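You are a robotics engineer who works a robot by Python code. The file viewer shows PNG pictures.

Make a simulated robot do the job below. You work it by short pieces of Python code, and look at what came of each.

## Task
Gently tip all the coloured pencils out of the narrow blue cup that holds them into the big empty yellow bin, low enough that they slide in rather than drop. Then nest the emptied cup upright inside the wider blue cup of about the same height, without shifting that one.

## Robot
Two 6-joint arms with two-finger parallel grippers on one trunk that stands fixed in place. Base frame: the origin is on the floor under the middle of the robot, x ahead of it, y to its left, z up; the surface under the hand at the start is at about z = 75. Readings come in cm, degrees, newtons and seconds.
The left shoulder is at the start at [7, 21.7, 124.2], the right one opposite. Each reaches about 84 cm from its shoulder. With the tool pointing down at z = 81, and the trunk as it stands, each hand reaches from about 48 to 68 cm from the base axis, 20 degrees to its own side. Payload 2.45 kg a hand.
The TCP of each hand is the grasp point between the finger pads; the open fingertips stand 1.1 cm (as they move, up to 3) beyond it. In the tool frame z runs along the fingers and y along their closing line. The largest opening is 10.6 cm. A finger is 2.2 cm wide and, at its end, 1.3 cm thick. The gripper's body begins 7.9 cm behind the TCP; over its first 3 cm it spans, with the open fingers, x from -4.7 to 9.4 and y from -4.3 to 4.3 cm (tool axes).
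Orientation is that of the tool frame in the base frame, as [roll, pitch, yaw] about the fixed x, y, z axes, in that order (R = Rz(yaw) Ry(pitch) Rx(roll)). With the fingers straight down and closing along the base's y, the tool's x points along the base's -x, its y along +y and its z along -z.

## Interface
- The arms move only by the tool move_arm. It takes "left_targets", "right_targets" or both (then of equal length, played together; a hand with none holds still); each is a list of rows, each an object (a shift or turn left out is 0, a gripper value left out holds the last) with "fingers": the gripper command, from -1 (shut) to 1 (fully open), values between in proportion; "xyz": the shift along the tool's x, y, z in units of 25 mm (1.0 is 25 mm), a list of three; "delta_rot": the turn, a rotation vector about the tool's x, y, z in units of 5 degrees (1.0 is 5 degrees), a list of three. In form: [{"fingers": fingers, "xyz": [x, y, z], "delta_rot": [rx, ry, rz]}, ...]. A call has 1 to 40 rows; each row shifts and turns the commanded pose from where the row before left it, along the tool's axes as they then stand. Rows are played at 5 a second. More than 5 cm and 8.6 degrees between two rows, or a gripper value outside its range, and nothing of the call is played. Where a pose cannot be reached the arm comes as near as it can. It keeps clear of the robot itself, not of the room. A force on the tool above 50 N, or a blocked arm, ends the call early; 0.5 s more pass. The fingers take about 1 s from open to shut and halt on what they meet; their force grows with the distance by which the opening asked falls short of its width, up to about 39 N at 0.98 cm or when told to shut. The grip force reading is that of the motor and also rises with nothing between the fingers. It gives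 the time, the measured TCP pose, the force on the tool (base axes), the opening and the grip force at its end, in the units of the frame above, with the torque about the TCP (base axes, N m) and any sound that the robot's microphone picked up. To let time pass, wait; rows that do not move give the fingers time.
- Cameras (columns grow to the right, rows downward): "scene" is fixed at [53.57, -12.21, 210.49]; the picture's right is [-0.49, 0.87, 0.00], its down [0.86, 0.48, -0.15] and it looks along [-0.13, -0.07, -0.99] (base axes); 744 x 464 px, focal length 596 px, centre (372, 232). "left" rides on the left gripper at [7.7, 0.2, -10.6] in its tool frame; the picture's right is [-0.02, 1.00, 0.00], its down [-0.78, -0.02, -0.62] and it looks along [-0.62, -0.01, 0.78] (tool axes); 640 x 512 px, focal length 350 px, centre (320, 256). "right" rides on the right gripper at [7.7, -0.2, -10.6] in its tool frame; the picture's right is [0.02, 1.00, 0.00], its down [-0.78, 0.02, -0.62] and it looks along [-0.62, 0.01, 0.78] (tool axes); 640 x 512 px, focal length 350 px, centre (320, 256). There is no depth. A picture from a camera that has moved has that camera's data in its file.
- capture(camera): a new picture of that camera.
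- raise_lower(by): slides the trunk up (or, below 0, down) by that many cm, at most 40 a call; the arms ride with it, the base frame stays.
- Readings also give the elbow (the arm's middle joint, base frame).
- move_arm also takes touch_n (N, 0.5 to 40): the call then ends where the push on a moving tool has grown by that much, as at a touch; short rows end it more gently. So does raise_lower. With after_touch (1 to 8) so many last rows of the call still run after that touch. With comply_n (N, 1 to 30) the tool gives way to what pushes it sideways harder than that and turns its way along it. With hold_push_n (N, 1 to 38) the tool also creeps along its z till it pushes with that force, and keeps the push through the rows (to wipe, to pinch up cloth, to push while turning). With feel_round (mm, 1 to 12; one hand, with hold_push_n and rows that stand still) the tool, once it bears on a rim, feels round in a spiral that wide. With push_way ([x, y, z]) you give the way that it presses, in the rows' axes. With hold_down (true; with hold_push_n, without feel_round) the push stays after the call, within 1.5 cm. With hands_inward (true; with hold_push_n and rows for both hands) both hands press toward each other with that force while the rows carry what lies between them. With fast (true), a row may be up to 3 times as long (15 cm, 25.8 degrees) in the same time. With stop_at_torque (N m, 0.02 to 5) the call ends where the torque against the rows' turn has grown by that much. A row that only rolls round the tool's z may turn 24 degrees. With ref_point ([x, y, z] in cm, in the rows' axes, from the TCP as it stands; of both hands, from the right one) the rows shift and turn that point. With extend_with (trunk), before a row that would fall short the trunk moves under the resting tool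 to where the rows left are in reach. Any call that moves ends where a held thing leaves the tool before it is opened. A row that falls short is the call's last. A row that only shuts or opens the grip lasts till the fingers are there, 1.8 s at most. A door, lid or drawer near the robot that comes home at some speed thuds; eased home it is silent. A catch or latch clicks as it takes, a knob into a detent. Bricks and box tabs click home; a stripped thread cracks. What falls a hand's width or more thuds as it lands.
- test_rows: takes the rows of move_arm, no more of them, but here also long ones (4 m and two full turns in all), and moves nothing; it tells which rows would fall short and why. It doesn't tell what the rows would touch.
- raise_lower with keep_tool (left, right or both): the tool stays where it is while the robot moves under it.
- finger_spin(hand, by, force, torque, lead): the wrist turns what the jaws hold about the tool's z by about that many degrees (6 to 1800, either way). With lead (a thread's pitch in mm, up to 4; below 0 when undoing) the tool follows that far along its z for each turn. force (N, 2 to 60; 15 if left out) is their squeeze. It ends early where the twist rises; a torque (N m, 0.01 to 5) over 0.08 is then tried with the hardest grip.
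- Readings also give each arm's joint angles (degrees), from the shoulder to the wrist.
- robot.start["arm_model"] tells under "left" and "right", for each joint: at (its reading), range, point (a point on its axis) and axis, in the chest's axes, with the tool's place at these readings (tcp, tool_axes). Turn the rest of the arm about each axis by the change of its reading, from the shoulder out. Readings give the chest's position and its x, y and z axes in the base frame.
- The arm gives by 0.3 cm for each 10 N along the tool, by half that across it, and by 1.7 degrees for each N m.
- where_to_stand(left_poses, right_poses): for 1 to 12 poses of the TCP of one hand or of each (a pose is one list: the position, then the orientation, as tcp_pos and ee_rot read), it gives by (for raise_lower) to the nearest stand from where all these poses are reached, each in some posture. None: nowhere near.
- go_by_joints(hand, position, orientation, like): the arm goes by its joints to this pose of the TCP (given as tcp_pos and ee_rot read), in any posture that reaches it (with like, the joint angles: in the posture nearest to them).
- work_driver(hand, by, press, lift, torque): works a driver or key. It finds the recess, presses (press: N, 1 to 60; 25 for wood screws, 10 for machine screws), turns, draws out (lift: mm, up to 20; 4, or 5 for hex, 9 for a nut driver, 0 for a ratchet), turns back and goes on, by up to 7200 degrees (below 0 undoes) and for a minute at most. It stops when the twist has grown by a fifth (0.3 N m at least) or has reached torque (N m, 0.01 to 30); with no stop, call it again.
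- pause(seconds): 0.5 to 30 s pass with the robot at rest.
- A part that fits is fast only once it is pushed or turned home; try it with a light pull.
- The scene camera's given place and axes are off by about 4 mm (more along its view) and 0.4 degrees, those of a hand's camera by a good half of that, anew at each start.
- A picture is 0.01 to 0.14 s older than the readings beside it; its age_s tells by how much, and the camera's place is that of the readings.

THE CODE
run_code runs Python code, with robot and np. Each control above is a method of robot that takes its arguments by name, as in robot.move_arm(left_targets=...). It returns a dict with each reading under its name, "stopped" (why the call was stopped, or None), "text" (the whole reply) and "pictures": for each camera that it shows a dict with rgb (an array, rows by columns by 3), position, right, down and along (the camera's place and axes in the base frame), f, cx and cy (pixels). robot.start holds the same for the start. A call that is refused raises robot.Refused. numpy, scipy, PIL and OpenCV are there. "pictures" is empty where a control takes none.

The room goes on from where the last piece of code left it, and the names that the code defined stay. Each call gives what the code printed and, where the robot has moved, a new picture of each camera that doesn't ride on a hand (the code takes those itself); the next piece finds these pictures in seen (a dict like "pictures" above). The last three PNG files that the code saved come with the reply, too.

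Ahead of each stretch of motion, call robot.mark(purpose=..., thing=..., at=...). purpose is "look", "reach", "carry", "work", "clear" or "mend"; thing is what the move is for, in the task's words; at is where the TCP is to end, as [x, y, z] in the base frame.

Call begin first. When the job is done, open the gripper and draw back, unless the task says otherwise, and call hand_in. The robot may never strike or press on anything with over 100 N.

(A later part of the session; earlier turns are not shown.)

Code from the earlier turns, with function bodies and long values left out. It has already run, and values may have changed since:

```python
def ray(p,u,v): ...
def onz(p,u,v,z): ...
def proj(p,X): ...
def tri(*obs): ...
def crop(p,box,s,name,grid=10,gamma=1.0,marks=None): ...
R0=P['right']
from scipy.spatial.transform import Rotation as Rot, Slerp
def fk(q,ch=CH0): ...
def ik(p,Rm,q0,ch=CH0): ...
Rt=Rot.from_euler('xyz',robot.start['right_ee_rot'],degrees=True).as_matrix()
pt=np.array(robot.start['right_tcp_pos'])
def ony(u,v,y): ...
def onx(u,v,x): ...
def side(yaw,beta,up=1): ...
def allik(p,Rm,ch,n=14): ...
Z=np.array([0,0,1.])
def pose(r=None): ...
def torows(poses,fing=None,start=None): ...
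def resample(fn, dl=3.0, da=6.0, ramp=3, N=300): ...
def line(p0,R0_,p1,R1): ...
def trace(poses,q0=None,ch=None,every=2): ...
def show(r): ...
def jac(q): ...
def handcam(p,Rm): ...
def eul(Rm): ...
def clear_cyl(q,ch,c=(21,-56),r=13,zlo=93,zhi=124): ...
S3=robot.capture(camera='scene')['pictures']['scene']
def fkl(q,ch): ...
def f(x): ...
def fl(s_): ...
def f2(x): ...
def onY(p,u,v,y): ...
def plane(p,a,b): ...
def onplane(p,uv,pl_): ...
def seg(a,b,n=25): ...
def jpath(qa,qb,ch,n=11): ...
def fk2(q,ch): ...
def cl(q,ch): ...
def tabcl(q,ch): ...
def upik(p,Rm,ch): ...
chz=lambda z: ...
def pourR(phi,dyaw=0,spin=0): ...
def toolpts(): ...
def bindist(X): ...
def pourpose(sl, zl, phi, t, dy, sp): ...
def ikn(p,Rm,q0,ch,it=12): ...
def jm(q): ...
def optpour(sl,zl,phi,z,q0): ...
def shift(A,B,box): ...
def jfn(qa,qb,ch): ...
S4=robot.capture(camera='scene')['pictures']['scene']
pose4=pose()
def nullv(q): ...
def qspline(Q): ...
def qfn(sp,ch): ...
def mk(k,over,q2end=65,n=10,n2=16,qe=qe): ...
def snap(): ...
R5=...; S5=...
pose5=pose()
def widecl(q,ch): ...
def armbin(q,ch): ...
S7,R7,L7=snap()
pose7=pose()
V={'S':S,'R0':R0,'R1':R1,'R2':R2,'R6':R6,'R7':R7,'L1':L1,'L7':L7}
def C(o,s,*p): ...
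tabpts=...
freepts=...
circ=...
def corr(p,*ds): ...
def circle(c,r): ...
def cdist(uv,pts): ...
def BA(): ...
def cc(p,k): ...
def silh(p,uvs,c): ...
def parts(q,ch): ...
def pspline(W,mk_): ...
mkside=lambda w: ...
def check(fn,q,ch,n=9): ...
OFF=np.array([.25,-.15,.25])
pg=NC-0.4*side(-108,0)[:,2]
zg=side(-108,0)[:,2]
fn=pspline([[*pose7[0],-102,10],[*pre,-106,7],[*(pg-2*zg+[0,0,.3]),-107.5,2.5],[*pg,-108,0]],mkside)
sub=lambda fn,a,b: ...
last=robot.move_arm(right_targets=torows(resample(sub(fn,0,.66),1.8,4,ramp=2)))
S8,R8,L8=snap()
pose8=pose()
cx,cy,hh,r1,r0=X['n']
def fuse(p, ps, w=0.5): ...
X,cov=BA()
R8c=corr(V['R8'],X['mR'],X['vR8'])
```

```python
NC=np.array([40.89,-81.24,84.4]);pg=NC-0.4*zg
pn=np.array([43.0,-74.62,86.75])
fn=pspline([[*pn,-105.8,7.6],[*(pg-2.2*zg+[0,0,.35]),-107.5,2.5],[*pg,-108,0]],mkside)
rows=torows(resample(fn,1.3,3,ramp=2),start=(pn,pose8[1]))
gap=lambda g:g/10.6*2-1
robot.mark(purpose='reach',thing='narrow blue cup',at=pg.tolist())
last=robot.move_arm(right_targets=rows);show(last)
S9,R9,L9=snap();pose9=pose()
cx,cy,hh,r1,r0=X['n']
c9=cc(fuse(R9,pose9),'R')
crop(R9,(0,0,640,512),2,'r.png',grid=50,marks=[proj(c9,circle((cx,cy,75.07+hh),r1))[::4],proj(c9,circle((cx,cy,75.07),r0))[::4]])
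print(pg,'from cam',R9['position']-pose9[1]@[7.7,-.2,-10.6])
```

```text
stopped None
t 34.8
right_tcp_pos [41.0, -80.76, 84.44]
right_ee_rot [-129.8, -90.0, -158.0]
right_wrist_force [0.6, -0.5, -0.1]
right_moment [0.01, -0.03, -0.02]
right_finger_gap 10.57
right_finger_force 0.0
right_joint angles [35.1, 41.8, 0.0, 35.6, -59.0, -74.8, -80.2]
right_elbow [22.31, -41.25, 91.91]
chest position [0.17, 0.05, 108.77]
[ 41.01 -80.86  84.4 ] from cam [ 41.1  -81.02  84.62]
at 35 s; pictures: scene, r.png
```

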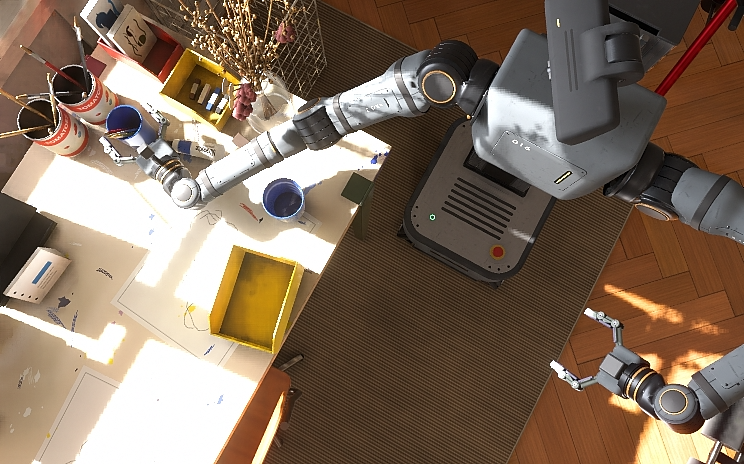

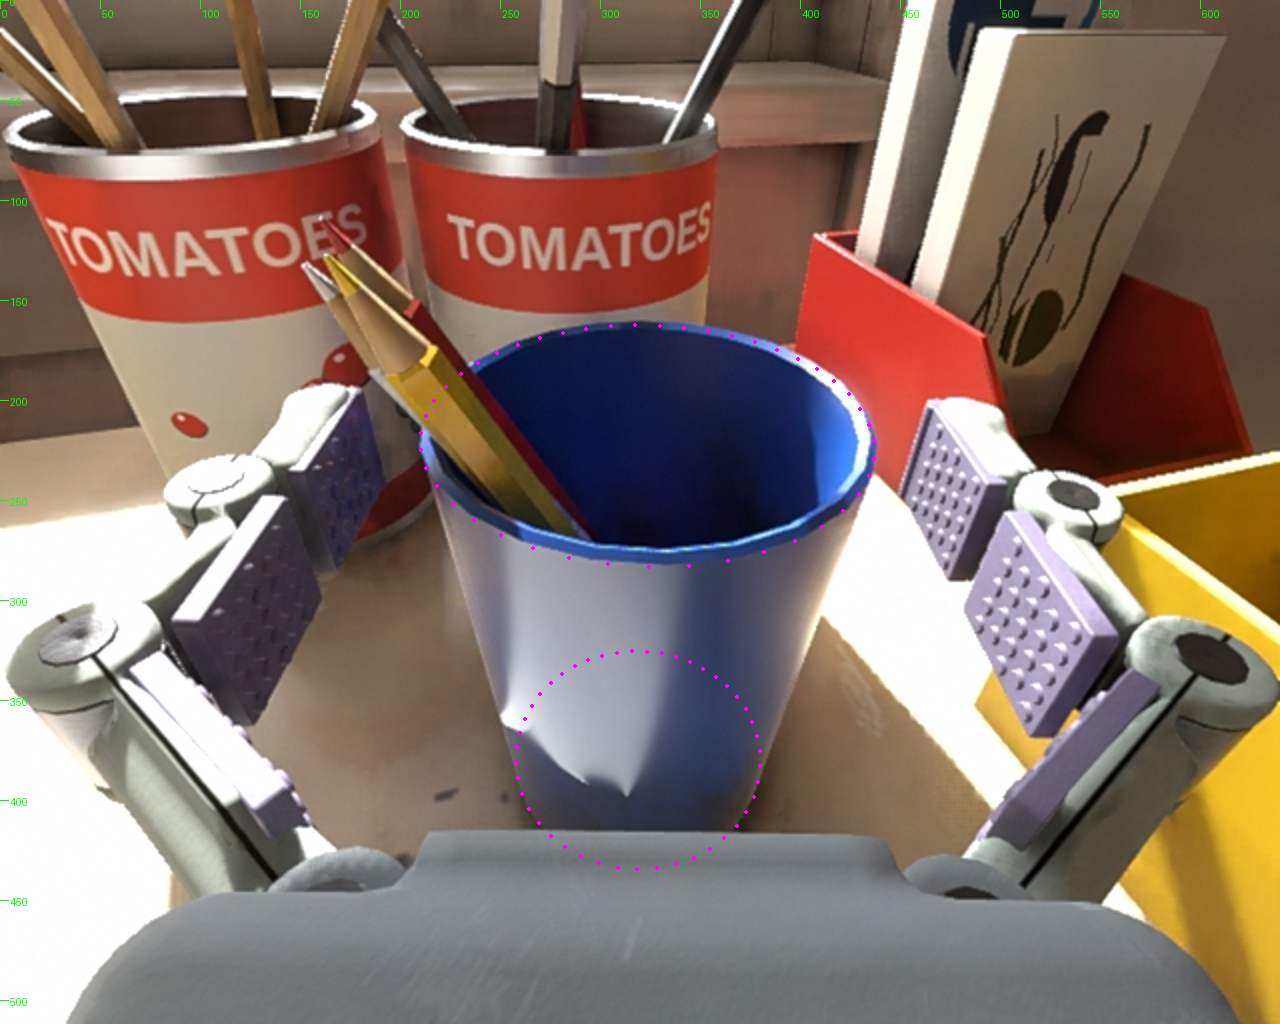

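```python
last=robot.move_arm(right_targets=[{'fingers':gap(8.6)},{'fingers':gap(7.7)},{'fingers':gap(6.9)},{},{}]);print(last['text'])
S10,R10,L10=snap();pose10=pose()
crop(R10,(100,80,540,430),3,'r.png',grid=20,gamma=.8)
```

```text
t: 37.2
left_tcp_pos: [37.31, 23.16, 96.16]
left_ee_rot: [-166.1, 42.3, 95.8]
left_wrist_force: [0.7, -0.7, 0.6]
left_mean force: [-0.12, 0.05, 0.11]
left_moment: [0.0, -0.01, 0.02]
left_finger_gap: 10.6
left_finger_force: 0.0
left_joint angles: [-7.9, 115.8, 0.0, 116.7, 156.9, -69.4, -81.1]
left_elbow: [11.77, 48.78, 120.67]
right_tcp_pos: [41.2, -80.72, 84.43]
right_ee_rot: [-7.0, -89.8, 79.1]
right_wrist_force: [-0.1, -0.8, 1.0]
right_mean force: [-0.15, 0.11, -0.06]
right_moment: [0.0, -0.05, 0.02]
right_finger_gap: 7.53
right_finger_force: 21.9
right_joint angles: [35.2, 41.6, 0.0, 35.5, -59.3, -74.8, -80.1]
right_elbow: [22.04, -41.39, 91.94]
right joints allow a turn about the tool's z of: [250.0, -90.0]
trunk travel left (down, up): [-55.4, 38.6]
chest position: [0.17, 0.06, 108.77]
chest axes: [[1.0, 0.0, -0.0025], [0.0, 1.0, 0.0005], [0.0025, -0.0005, 1.0]]
stops so far: 1
at 37 s; pictures: scene, r.png
```

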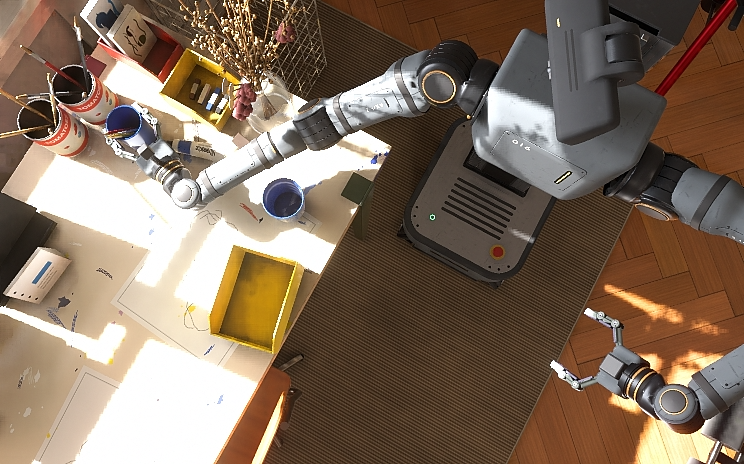

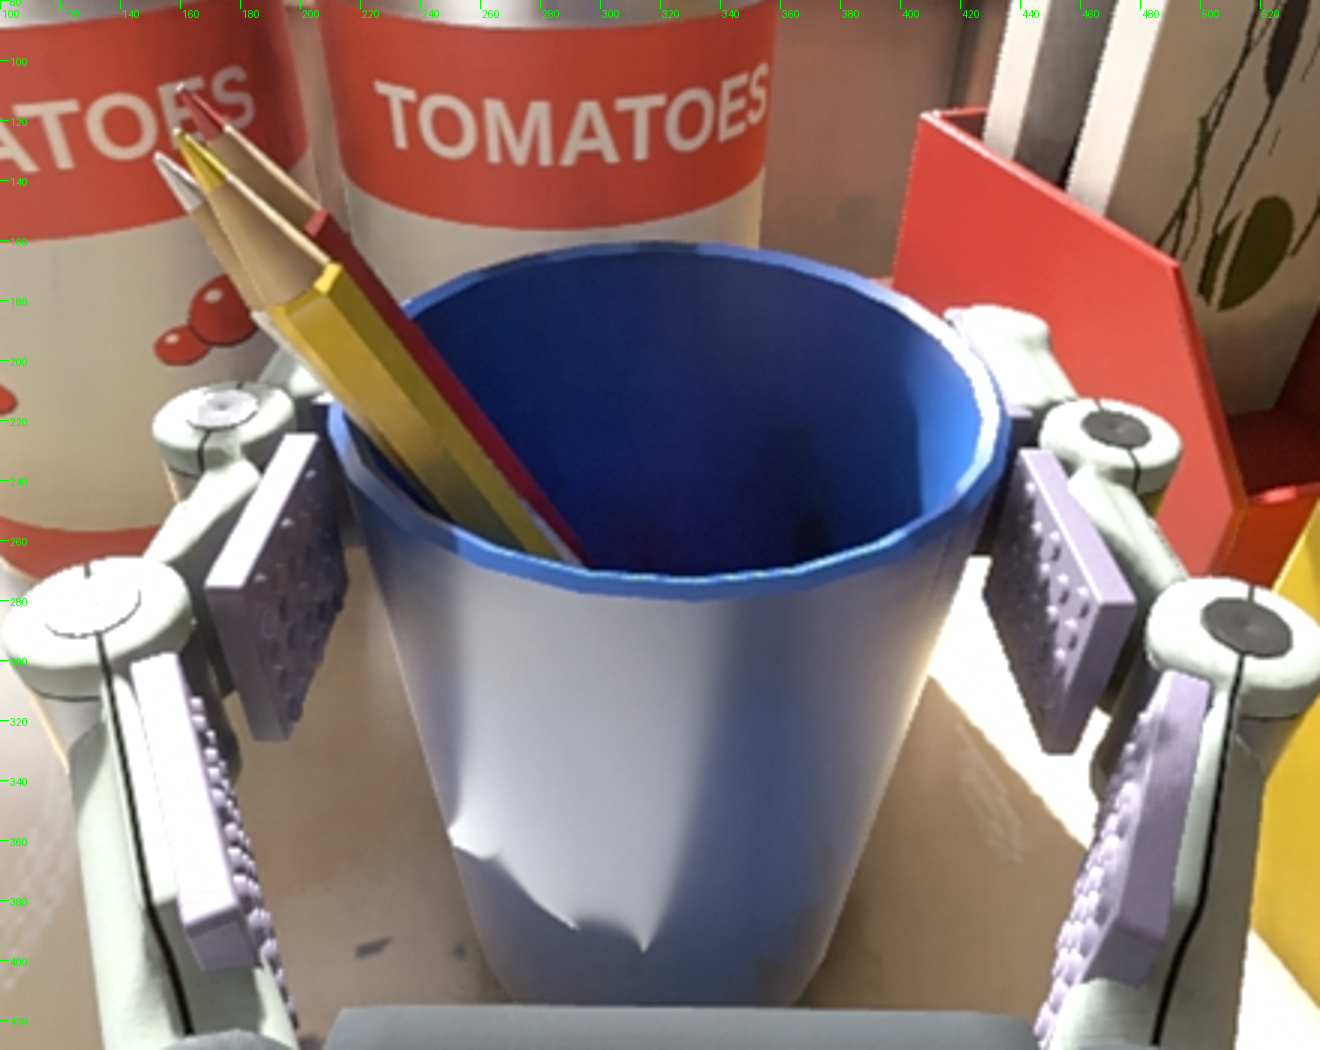

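```python
CUP=dict(h=10.47,r1=4.02,r0=3.34,g=1.1,z=0.4)
TP=toolpts()
crop(S4,(105,0,345,230),6,'a.png',gamma=.6,marks=[proj(cc(S4,'S'),pose4[0]+TP[216:]@pose4[1].T)])
crop(S5,(230,130,370,320),7,'b.png',gamma=.6,marks=[proj(cc(S5,'S'),pose5[0]+TP[216:]@pose5[1].T)])
crop(S4,(105,0,345,230),6,'c.png',gamma=.6)
for ps,p in ((pose4,S4),(pose5,S5)): print(ps[1].T@(cc(p,'S')['position']-ps[0]))
```

```text
[ 37.51 -46.2  -15.41]
[-39.2  -57.51 -19.56]
at 37 s; pictures: a.png, b.png, c.png
```

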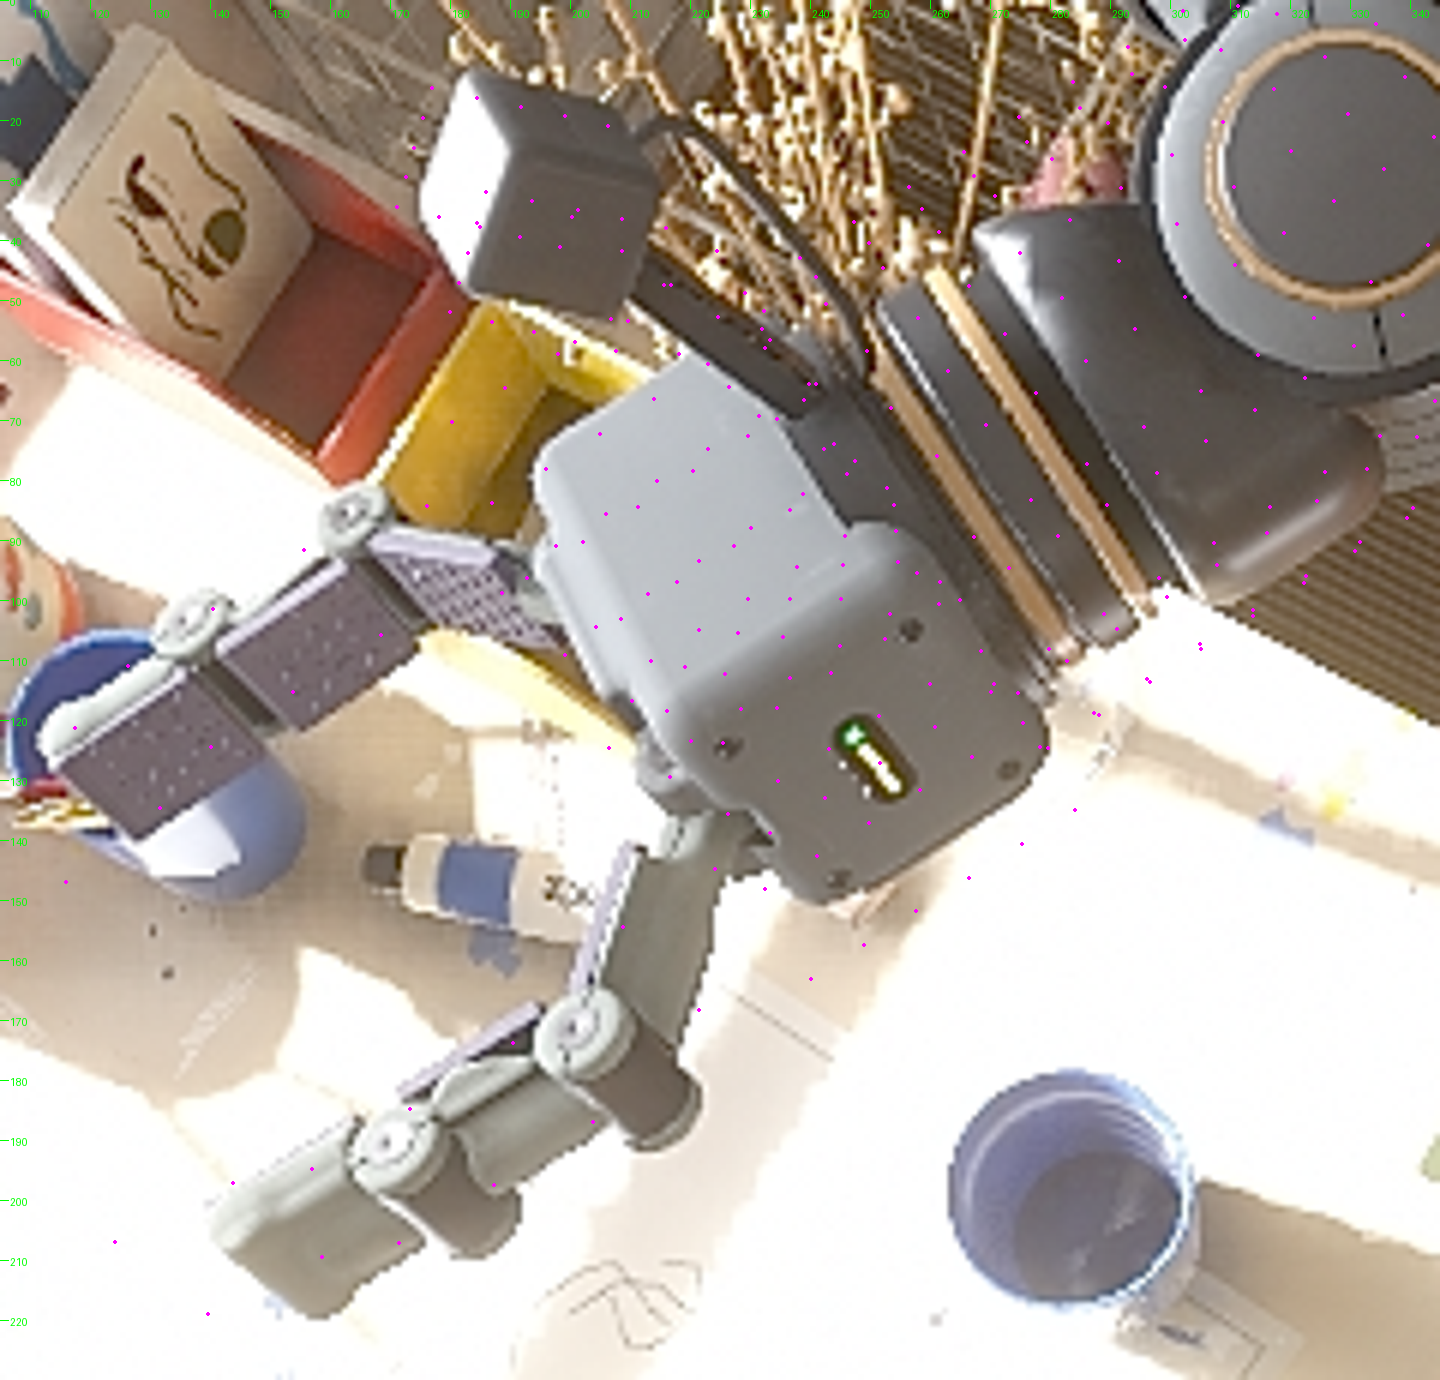

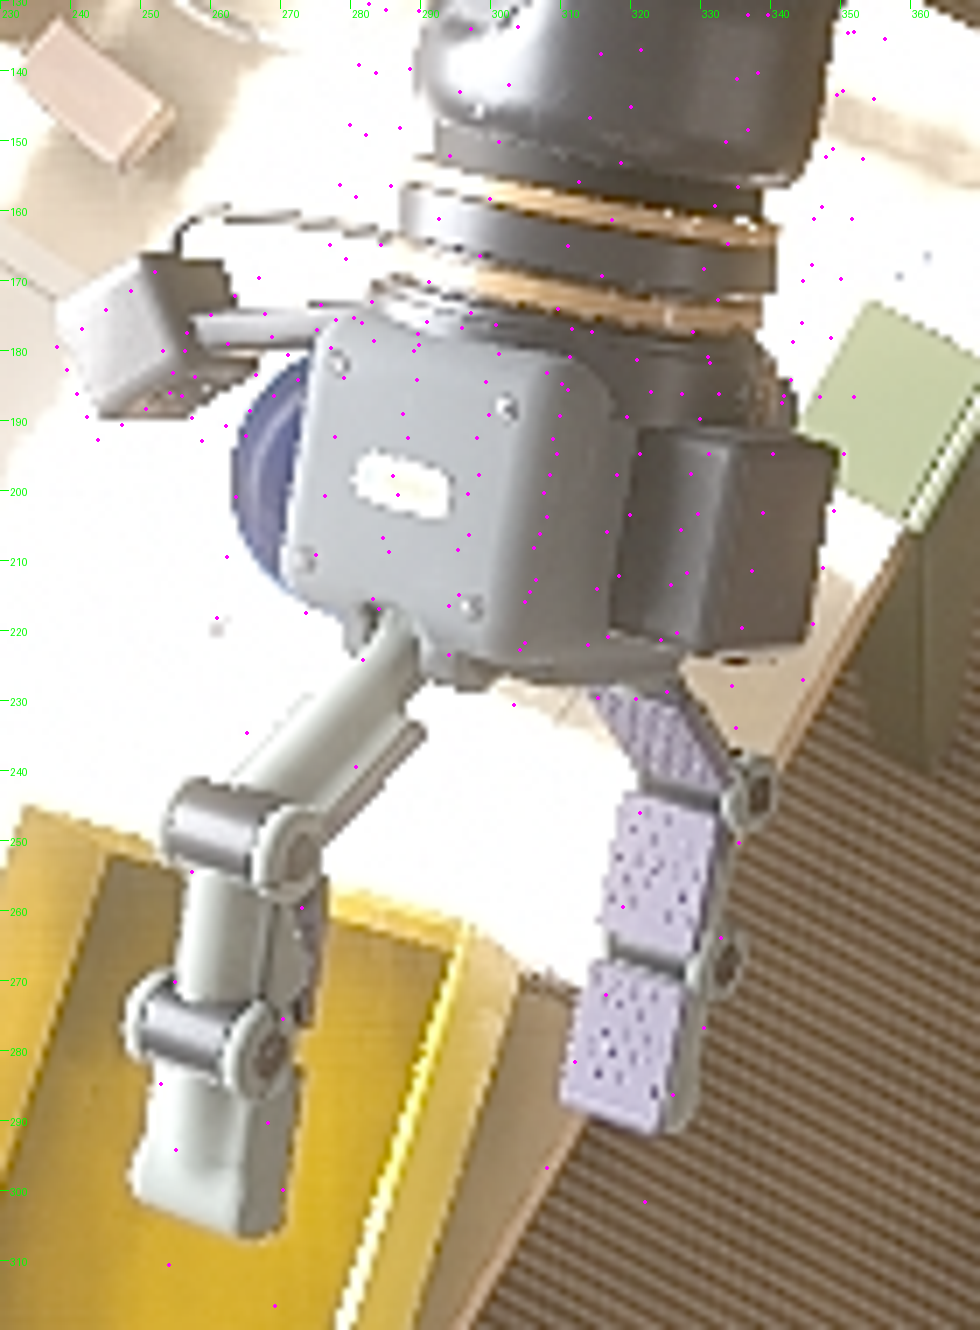

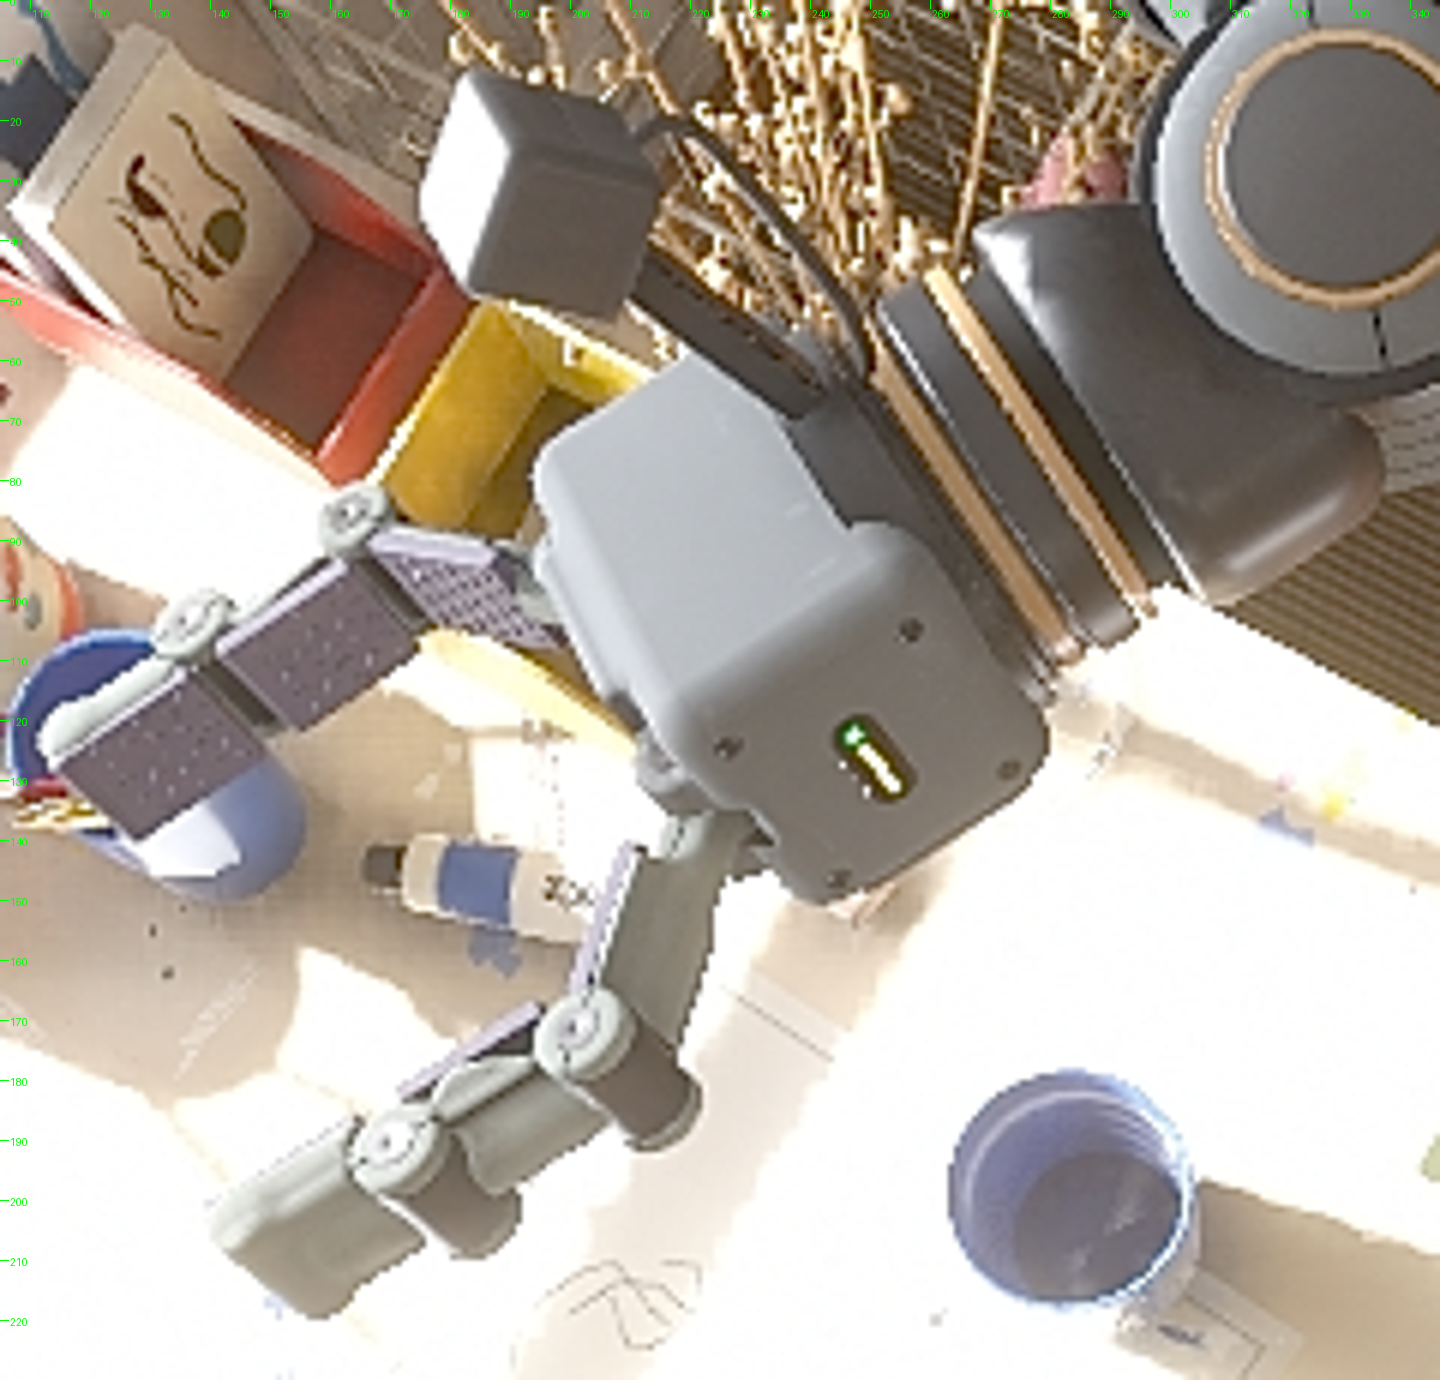

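```python
def toolpts():
    a=np.linspace(0,2*np.pi,24,endpoint=False);pts=[]
    for k in np.linspace(0,1,15):
        r=CUP['r1']+(CUP['r0']-CUP['r1'])*k
        pts.append(np.c_[np.full(24,CUP['g']-k*CUP['h']),r*np.cos(a),CUP['z']+r*np.sin(a)])
    for sx in (-1.5,1.5):
        for sy in (-1,1):
            pts.append(np.array([[sx,sy*5.2,2.2],[sx,sy*5.3,.4]]+[[sx,sy*5.8,z] for z in np.arange(-.6,-5,-.7)]+[[sx,sy*4.6,-6.5]]))
    for z in np.arange(-7.9,-13,-.7):
        for x in (-4.7,0,2.8):
            for y in (-4.3,-2,0,2,4.3): pts.append([[x,y,z]])
    for z in np.arange(-13,-25,-1.): pts.append(np.c_[3.6*np.cos(a),3.6*np.sin(a),np.full(24,z)][::2])
    for y in (-1.5,1.2):
        for A_,B_ in [((6.5,-11.2),(8.5,-9.8)),((8.5,-9.8),(9.6,-11.1)),((9.6,-11.1),(7.7,-12.9)),((6.8,-11.4),(2.8,-12.3))]:
            pts.append(seg((A_[0],y,A_[1]),(B_[0],y,B_[1]),7))
    return np.vstack(pts)
TP=toolpts()
print('lowest lip height with 0.9 cm room; columns s =',list(range(6,21)))
for phi in (10,15,20,25,30,35,40,45,55):
    row=[]
    for sl in range(6,21):
        zl=14.
        while zl>1:
            p,Rm=pourpose(sl,zl-.25,phi,0,0,0)
            if bindist(p+TP@Rm.T).min()<.9: break
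            zl-=.25
        row.append(zl)
    print(phi,row)
ch=np.array(last['chest position']);qn=np.array(last['right_joint angles'])
pI=np.array([48,-62,98.])
fnL=pspline([[*pg,-108,0],[*(pg-1.2*zg+[0,0,3.2]),-107.5,1.5],[43.6,-74,90.3,-105,6],[*pI,-100,14]],mkside)
qI=check(fnL,qn,ch,10)
for dz in (4,8,12,16,18):
    qI,e=ik(pI-OFF,side(-100,14),qI,ch+[0,0,dz]);print(dz,qI.round(0),cl(qI,ch+[0,0,dz]))
pE,RE=pourpose(9.5,14.5,-3,0,0,0)
fnC=line(pI,side(-100,14),pE,RE)
check(fnC,qI,ch+[0,0,18],9)
for s in np.linspace(0,1,9):
    p,Rm=fnC(s);print(round(np.degrees(np.arccos(Rm[2,0]))),'g',Rm.T@-Z,bindist(p+TP@Rm.T))
```

```text
lowest lip height with 0.9 cm room; columns s = [6, 7, 8, 9, 10, 11, 12, 13, 14, 15, 16, 17, 18, 19, 20]
10 [1.25, 1.25, 1.25, 5.0, 5.25, 5.25, 5.75, 5.75, 6.0, 6.25, 6.5, 6.75, 7.0, 7.25, 7.5]
15 [1.25, 1.25, 1.25, 3.75, 4.25, 4.5, 5.0, 5.25, 5.5, 6.0, 6.25, 6.75, 7.0, 7.25, 7.5]
20 [2.5, 1.75, 1.25, 1.25, 3.25, 3.75, 4.25, 4.75, 5.0, 5.5, 6.0, 6.5, 6.75, 7.25, 7.5]
25 [3.25, 3.0, 2.0, 1.25, 2.25, 2.75, 3.5, 4.0, 4.5, 5.0, 5.5, 6.25, 6.75, 7.25, 7.5]
30 [5.25, 3.25, 3.5, 2.5, 1.25, 2.0, 2.75, 4.5, 4.75, 4.5, 5.25, 6.0, 6.5, 7.25, 7.5]
35 [6.5, 4.75, 4.25, 4.25, 3.25, 1.75, 2.25, 4.25, 6.0, 6.0, 5.5, 5.5, 6.5, 7.25, 7.5]
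40 [7.75, 6.5, 5.25, 5.0, 5.0, 3.75, 2.5, 3.5, 6.75, 7.25, 7.0, 7.0, 6.25, 7.25, 7.5]
45 [8.5, 7.5, 6.25, 5.75, 6.0, 5.5, 4.5, 3.5, 5.5, 8.5, 8.5, 8.5, 8.0, 7.25, 7.5]
55 [10.0, 9.25, 8.75, 7.5, 7.25, 7.75, 7.5, 6.75, 6.0, 10.5, 11.25, 11.5, 11.5, 9.0, 7.5]
[ 41.  -80.9  84.4] [ 35.  42.   0.  35. -59. -75. -80.] 0.0 flw [5.6, 2.9, 15.4, 14.8] wide 2.7 bin 10.2 tab 4.4
[ 41.3 -80.   87.2] [ 30.  44.   0.  47. -52. -79. -87.] 0.0 flw [4.7, 1.8, 15.3, 14.3] wide 3.9 bin 9.3 tab 7.4
[ 41.9 -78.3  88.6] [ 27.  45.   0.  56. -48. -83. -92.] 0.0 flw [4.4, 1.6, 14.4, 13.7] wide 4.0 bin 7.7 tab 9.2
[ 43.  -75.6  89.6] [ 25.  45.   0.  63. -45. -88. -95.] 0.0 flw [4.5, 2.1, 13.5, 13.0] wide 3.6 bin 5.5 tab 10.0
[ 43.9 -73.2  90.8] [ 24.  44.   0.  70. -43. -91. -99.] 0.0 flw [4.6, 2.8, 12.9, 12.7] wide 3.6 bin 4.2 tab 9.7
[ 44.8 -70.9  92.1] [  25.   43.    0.   75.  -43.  -95. -102.] 0.0 flw [4.8, 3.5, 12.4, 11.8] wide 3.9 bin 4.1 tab 9.4
[ 45.6 -68.6  93.4] [  25.   42.    0.   79.  -43.  -98. -106.] 0.0 flw [5.1, 4.5, 12.1, 10.3] wide 4.2 bin 5.1 tab 9.2
[ 46.4 -66.4  94.9] [  27.   40.    0.   82.  -44. -100. -110.] 0.0 flw [5.6, 5.7, 11.9, 9.3] wide 4.4 bin 6.6 tab 9.0
[ 47.2 -64.2  96.4] [  29.   38.    0.   85.  -45. -102. -114.] 0.0 flw [6.3, 7.3, 12.2, 8.7] wide 4.4 bin 8.0 tab 8.9
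[ 48. -62.  98.] [  32.   35.    0.   88.  -48. -104. -118.] 0.0 flw [7.4, 9.1, 12.8, 8.7] wide 4.5 bin 9.4 tab 8.9
4 [  28.   34.    0.   86.  -47. -102. -113.] [8.5, 9.0, 12.8, 8.7]
8 [  25.   32.    0.   83.  -48. -100. -107.] [10.2, 8.7, 12.8, 8.7]
12 [  23.   30.    0.   79.  -49.  -97. -102.] [10.3, 8.8, 12.8, 8.7]
16 [ 22.  28.   0.  74. -50. -94. -97.] [10.8, 9.3, 12.8, 8.7]
18 [ 22.  27.   0.  71. -51. -93. -95.] [11.1, 9.7, 12.8, 8.7]
[ 48. -62.  98.] [ 22.  27.   0.  71. -51. -93. -95.] 0.0 flw [11.1, 9.7, 12.8, 8.7] wide 13.9 bin 9.4 tab 20.7
[ 49.7 -58.8  97.5] [ 30.  23.   0.  66. -49. -99. -89.] 0.0 flw [13.6, 12.3, 15.8, 10.3] wide 14.3 bin 9.5 tab 21.7
[ 51.4 -55.7  97. ] [  37.   20.    0.   61.  -44. -104.  -82.] 0.0 flw [14.5, 14.5, 18.6, 12.1] wide 12.2 bin 10.3 tab 22.7
[ 53.1 -52.5  96.5] [  43.   18.    0.   55.  -38. -108.  -74.] 0.0 flw [15.7, 16.2, 21.2, 14.9] wide 10.4 bin 11.1 tab 23.6
[ 54.7 -49.4  96. ] [  48.   17.    0.   51.  -30. -110.  -64.] 0.0 flw [16.3, 17.7, 23.4, 18.5] wide 10.0 bin 11.9 tab 24.3
[ 56.4 -46.2  95.5] [  52.   16.    0.   48.  -20. -111.  -54.] 0.0 flw [16.6, 18.2, 25.1, 21.0] wide 10.9 bin 12.7 tab 24.9
[ 58.1 -43.   95. ] [  53.   16.    0.   47.  -11. -111.  -44.] 0.0 flw [16.7, 18.4, 26.7, 22.1] wide 13.1 bin 13.2 tab 25.2
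[ 59.8 -39.9  94.4] [  53.   16.    0.   48.   -0. -109.  -33.] 0.0 flw [16.7, 18.3, 28.1, 23.4] wide 16.3 bin 13.6 tab 25.2
[ 61.5 -36.7  93.9] [  51.   16.    0.   52.    9. -106.  -23.] 0.0 flw [16.6, 18.2, 29.2, 25.0] wide 19.4 bin 13.8 tab 25.0
14 g [-0.97 -0.    0.24] [ 9.57 23.84  9.57 12.62]
23 g [-0.92  0.08  0.38] [ 7.37 22.32  7.37 12.03]
32 g [-0.85  0.15  0.51] [ 3.99 19.25  3.99 11.69]
42 g [-0.74  0.19  0.64] [ 2.43 16.17  1.63 11.63]
51 g [-0.62  0.2   0.76] [ 3.69 13.66  0.18 11.83]
61 g [-0.49  0.19  0.85] [ 4.53 10.97  0.25 12.26]
70 g [-0.34  0.15  0.93] [ 5.03  8.95  1.79 12.87]
79 g [-0.2   0.08  0.98] [ 6.88  7.89  3.7  13.58]
87 g [-0.05 -0.    1.  ] [ 9.44  8.21  4.53 14.2 ]
at 37 s; pictures: none, as the robot has not moved
```

```python
pI=np.array([48,-62,99.])
fnL=pspline([[*pg,-108,0],[*(pg-1.3*zg+[0.1,0,3.2]),-110,1],[43.8,-74,90.5,-108,5],[*pI,-100,14]],mkside)
qI=check(fnL,qn,ch,10)
rows=torows(resample(fnL,2.0,4,ramp=3),fing=gap(6.55),start=(pg,pose10[1]))
t=robot.test_rows(right_targets=rows)['text'];print(len(rows),t)
assert 'every row' in t
robot.mark(purpose='carry',thing='narrow blue cup with the coloured pencils',at=pI.tolist())
last=robot.move_arm(right_targets=rows);print(last['text'])
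S11,R11,L11=snap();pose11=pose()
crop(R11,(0,0,640,512),2,'r.png',grid=50)
print('flowers',shift(S3,S11,(176,0,256,80)))
```

```text
[ 41.  -80.9  84.4] [ 35.  42.   0.  35. -59. -75. -80.] 0.0 flw [5.6, 2.9, 15.4, 14.8] wide 2.7 bin 10.2 tab 4.4
[ 41.4 -79.9  87.2] [ 35.  43.   0.  42. -56. -79. -86.] 0.0 flw [5.3, 2.9, 16.0, 14.5] wide 3.3 bin 9.2 tab 7.4
[ 42.1 -78.1  88.7] [ 32.  43.   0.  50. -52. -84. -91.] 0.0 flw [5.0, 2.9, 15.4, 13.9] wide 3.3 bin 7.4 tab 9.2
[ 43.2 -75.5  89.8] [ 30.  43.   0.  58. -50. -88. -95.] 0.0 flw [5.0, 3.4, 14.6, 13.3] wide 3.0 bin 5.2 tab 10.3
[ 44.1 -73.1  91. ] [ 28.  42.   0.  65. -48. -92. -99.] 0.0 flw [5.1, 3.9, 13.8, 13.2] wide 3.1 bin 3.9 tab 9.9
[ 45.  -70.8  92.5] [  28.   41.    0.   71.  -47.  -95. -103.] 0.0 flw [5.3, 4.6, 13.1, 11.8] wide 3.5 bin 4.0 tab 9.6
[ 45.8 -68.5  94. ] [  28.   40.    0.   76.  -46.  -98. -106.] 0.0 flw [5.6, 5.4, 12.6, 10.4] wide 3.9 bin 5.2 tab 9.4
[ 46.6 -66.3  95.6] [  29.   39.    0.   80.  -47. -100. -110.] 0.0 flw [6.0, 6.5, 12.3, 9.3] wide 4.2 bin 7.0 tab 9.3
[ 47.3 -64.1  97.2] [  31.   37.    0.   84.  -47. -103. -115.] 0.0 flw [6.6, 7.7, 12.4, 8.7] wide 4.5 bin 8.7 tab 9.2
[ 48. -62.  99.] [  33.   35.    0.   88.  -48. -104. -119.] 0.0 flw [7.4, 9.2, 12.9, 8.6] wide 4.8 bin 10.3 tab 9.2
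16 every row is in reach
t: 40.8
left_tcp_pos: [37.32, 23.19, 96.15]
left_ee_rot: [-166.1, 42.3, 95.8]
left_wrist_force: [0.6, -0.1, 0.9]
left_moment: [0.01, 0.0, 0.0]
left_finger_gap: 10.6
left_finger_force: 0.0
left_joint angles: [-7.9, 115.8, 0.0, 116.7, 156.8, -69.4, -81.0]
left_elbow: [11.51, 48.64, 120.54]
right_tcp_pos: [48.14, -61.85, 98.89]
right_ee_rot: [-179.6, -76.2, -100.5]
right_wrist_force: [-0.6, -0.4, -0.5]
right_moment: [-0.03, 0.01, -0.04]
right_finger_gap: 7.53
right_finger_force: 38.1
right_joint angles: [32.6, 35.0, 0.0, 88.0, -47.9, -104.3, -118.7]
right_elbow: [22.59, -38.78, 89.31]
right joints allow a turn about the tool's z of: [290.0, -50.0]
trunk travel left (down, up): [-55.4, 38.6]
chest position: [0.19, 0.1, 108.77]
chest axes: [[1.0, 0.0, -0.0027], [0.0, 1.0, 0.0001], [0.0027, -0.0001, 1.0]]
stops so far: 1
flowers [-0.   -0.04]
at 41 s; pictures: scene, r.png
```

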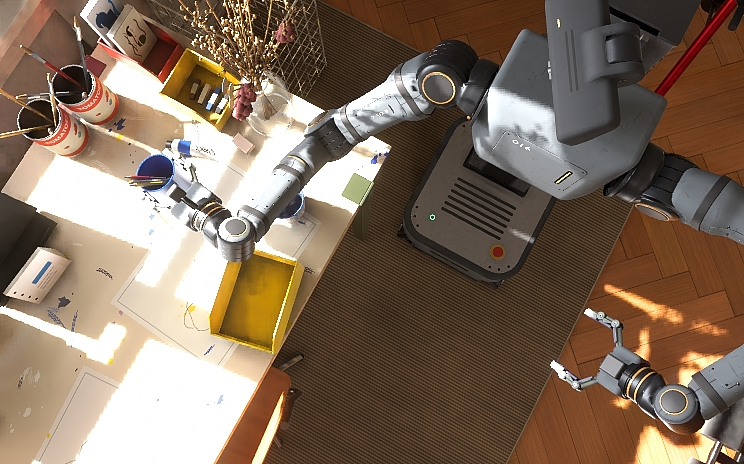

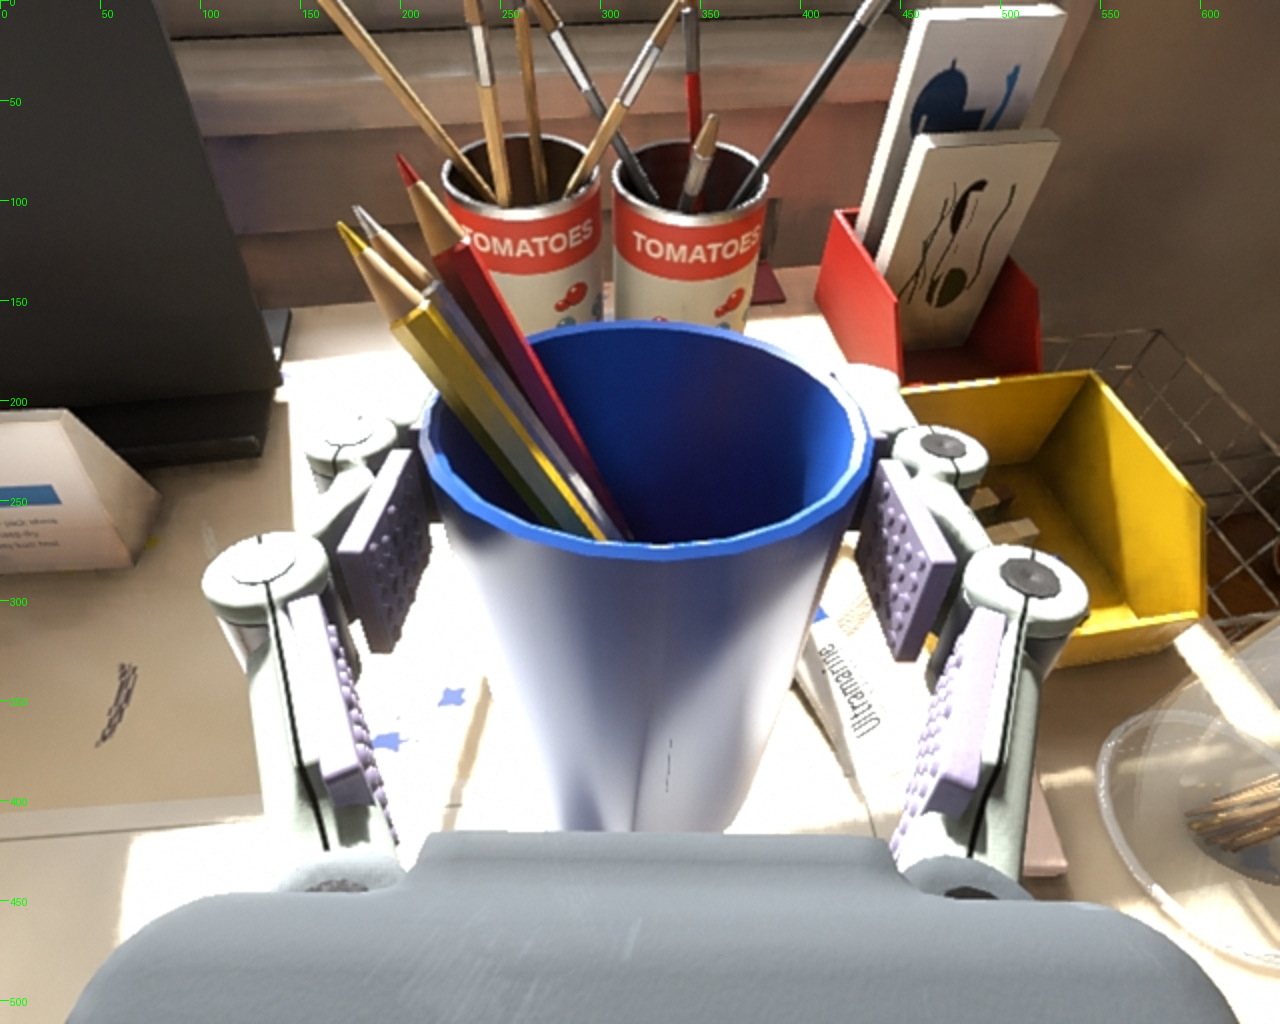

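```python
last=robot.raise_lower(by=17,keep_tool='right');print(last['text'])
ch=np.array(last['chest position']);qn=np.array(last['right_joint angles'])
S12,R12,L12=snap();pose12=pose()
def est(Rp,ps): return (ps[0]+Rp['position']-ps[1]@[7.7,-.2,-10.6])/2,ps[1]
pn,Rn=est(R12,pose12);print(pn,est(R11,pose11)[0])
pE,RE=pourpose(9.5,14.5,-3,0,0,0)
l_=line(pn,Rn,pE,RE)
fnC=lambda s:(l_(s)[0]+Z*3.2*np.sin(np.pi*s),l_(s)[1])
check(fnC,qn,ch,9)
for s in np.linspace(0,1,9):
    p,Rm=fnC(s);print(round(np.degrees(np.arccos(Rm[2,0]))),bindist(p+TP@Rm.T))
rowsC=torows(resample(fnC,2.0,4.6,ramp=3),start=(pn,Rn))
print(len(rowsC),robot.test_rows(right_targets=rowsC)['text'])
```

```text
t: 43.8
left_tcp_pos: [37.4, 23.11, 113.17]
left_ee_rot: [-166.1, 42.3, 95.8]
left_wrist_force: [0.3, -0.4, 0.1]
left_moment: [-0.03, 0.01, -0.02]
left_finger_gap: 10.6
left_finger_force: 0.1
left_joint angles: [-7.7, 115.9, 0.0, 116.7, 156.9, -69.6, -81.0]
left_elbow: [11.7, 48.45, 137.77]
right_tcp_pos: [48.12, -61.79, 98.86]
right_ee_rot: [-179.5, -76.2, -100.6]
right_wrist_force: [1.0, 0.8, -0.7]
right_moment: [-0.03, 0.03, 0.01]
right_finger_gap: 7.53
right_finger_force: 38.5
right_joint angles: [22.0, 28.1, 0.0, 74.4, -50.5, -94.3, -97.0]
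right_elbow: [19.79, -35.65, 101.96]
trunk travel left (down, up): [-72.4, 21.6]
chest position: [0.33, 0.02, 125.56]
chest axes: [[1.0, 0.0, -0.0027], [0.0, 1.0, 0.0002], [0.0027, -0.0002, 1.0]]
stops so far: 1
[ 48.04 -61.88  98.92] [ 48.05 -61.93  99.03]
[ 48.  -61.9  98.9] [ 22.  28.   0.  75. -51. -95. -97.] 0.0 flw [10.7, 9.4, 12.9, 8.7] wide 13.6 bin 10.2 tab 21.6
[ 49.7 -58.7  99.5] [  30.   24.    0.   71.  -49. -102.  -94.] 0.0 flw [12.9, 11.9, 16.1, 9.9] wide 15.2 bin 11.5 tab 23.1
[ 51.4 -55.6  99.9] [  38.   21.    0.   66.  -45. -108.  -87.] 0.0 flw [13.8, 14.0, 18.5, 11.4] wide 14.6 bin 13.2 tab 25.1
[ 53.1 -52.4 100. ] [  44.   19.    0.   61.  -39. -113.  -79.] 0.0 flw [15.0, 16.0, 20.8, 14.2] wide 13.5 bin 14.6 tab 27.1
[ 54.8 -49.3  99.6] [  50.   18.    0.   55.  -32. -115.  -68.] 0.4 flw [16.0, 17.6, 23.1, 17.9] wide 13.1 bin 15.4 tab 27.8
[ 56.4 -46.2  98.8] [  55.   17.    0.   49.  -22. -115.  -57.] 0.7 flw [16.5, 18.3, 25.3, 21.6] wide 13.5 bin 15.5 tab 27.8
[ 58.1 -43.   97.4] [  55.   17.    0.   49.  -12. -115.  -45.] 0.4 flw [16.5, 18.4, 26.7, 22.3] wide 14.8 bin 15.5 tab 27.5
[ 59.8 -39.9  95.8] [  54.   17.    0.   51.   -1. -113.  -34.] 0.0 flw [16.4, 18.3, 27.9, 23.3] wide 16.9 bin 14.9 tab 26.6
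[ 61.5 -36.7  93.9] [  51.   17.    0.   54.   10. -108.  -23.] 0.0 flw [16.4, 18.2, 29.2, 25.0] wide 19.4 bin 13.8 tab 25.0
14 [10.37 24.32 10.37 13.55]
23 [ 8.17 23.77  8.17 14.06]
32 [ 5.89 20.72  5.89 14.64]
42 [ 4.66 18.39  4.43 15.16]
51 [ 6.36 15.96  3.62 15.49]
61 [ 7.47 13.22  3.55 15.55]
70 [ 7.09 10.94  3.93 15.36]
79 [ 7.55  9.16  4.68 14.91]
87 [ 9.44  8.21  4.53 14.2 ]
24 right hand would fall short: row 13, 14 (row 13: joint 5 at its end (1 is at the shoulder); short by 1.4 cm and 5.0 degrees; another posture of the arm reaches the last pose; with extend_with the robot looks for a place from which the rows are in reach)
at 44 s; pictures: scene
```

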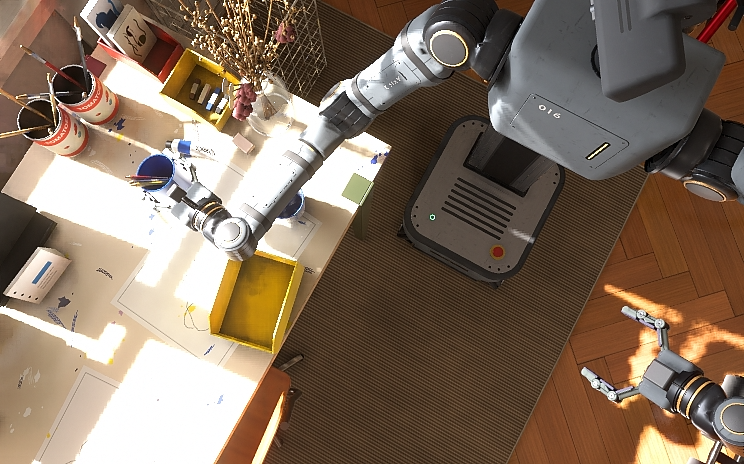

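```python
def fnC(s):
    p,Rm=l_(s);b=np.sin(np.pi*s)
    return p+Z*2.0*b,Rot.from_rotvec(np.radians([0,-7*b,5*b])).as_matrix()@Rm
check(fnC,qn,ch,9)
for s in np.linspace(0,1,9):
    p,Rm=fnC(s);print(round(np.degrees(np.arccos(Rm[2,0]))),Rm.T@-Z,bindist(p+TP@Rm.T))
rowsC=torows(resample(fnC,2.0,4.4,ramp=3),start=(pn,Rn))
print(len(rowsC),robot.test_rows(right_targets=rowsC)['text'])
```

```text
[ 48.  -61.9  98.9] [ 22.  28.   0.  75. -51. -95. -97.] 0.0 flw [10.7, 9.4, 12.9, 8.7] wide 13.6 bin 10.2 tab 21.6
[ 49.7 -58.7  99.1] [  28.   25.    0.   74.  -46. -100.  -92.] 0.0 flw [12.8, 11.5, 15.5, 10.0] wide 14.9 bin 11.2 tab 22.5
[ 51.4 -55.6  99.1] [  33.   23.    0.   73.  -41. -106.  -85.] 0.0 flw [13.3, 13.1, 17.8, 11.7] wide 13.6 bin 12.6 tab 23.6
[ 53.1 -52.4  98.9] [  37.   21.    0.   72.  -34. -110.  -77.] 0.0 flw [13.9, 14.4, 19.7, 14.4] wide 12.1 bin 13.9 tab 24.8
[ 54.8 -49.3  98.4] [  41.   20.    0.   69.  -26. -113.  -68.] 0.0 flw [14.6, 15.5, 21.6, 17.8] wide 11.6 bin 14.8 tab 26.2
[ 56.4 -46.2  97.7] [  45.   19.    0.   65.  -17. -115.  -58.] 0.0 flw [15.3, 16.5, 23.6, 19.5] wide 12.1 bin 15.2 tab 27.4
[ 58.1 -43.   96.6] [  48.   18.    0.   61.   -8. -114.  -46.] 0.0 flw [15.9, 17.4, 25.6, 20.9] wide 13.8 bin 15.1 tab 27.0
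[ 59.8 -39.9  95.3] [  50.   17.    0.   57.    1. -112.  -34.] 0.0 flw [16.1, 17.8, 27.5, 22.7] wide 16.5 bin 14.6 tab 26.2
[ 61.5 -36.7  93.9] [  51.   17.    0.   54.   10. -108.  -23.] 0.0 flw [16.4, 18.2, 29.2, 25.0] wide 19.4 bin 13.8 tab 25.0
14 [-0.97  0.    0.24] [10.37 24.32 10.37 13.55]
24 [-0.91  0.13  0.39] [ 7.9  23.42  7.9  13.61]
35 [-0.81  0.23  0.53] [ 5.28 20.17  5.28 13.94]
47 [-0.69  0.28  0.67] [ 4.24 17.69  3.65 14.4 ]
57 [-0.55  0.29  0.79] [ 5.93 14.97  2.88 14.83]
66 [-0.4   0.26  0.88] [ 6.56 12.47  3.16 15.09]
74 [-0.27  0.19  0.94] [ 6.39 10.52  3.96 15.1 ]
81 [-0.15  0.1   0.98] [ 7.41  9.03  4.62 14.84]
87 [-0.05 -0.    1.  ] [ 9.44  8.21  4.53 14.2 ]
26 every row is in reach
at 44 s; pictures: scene
```

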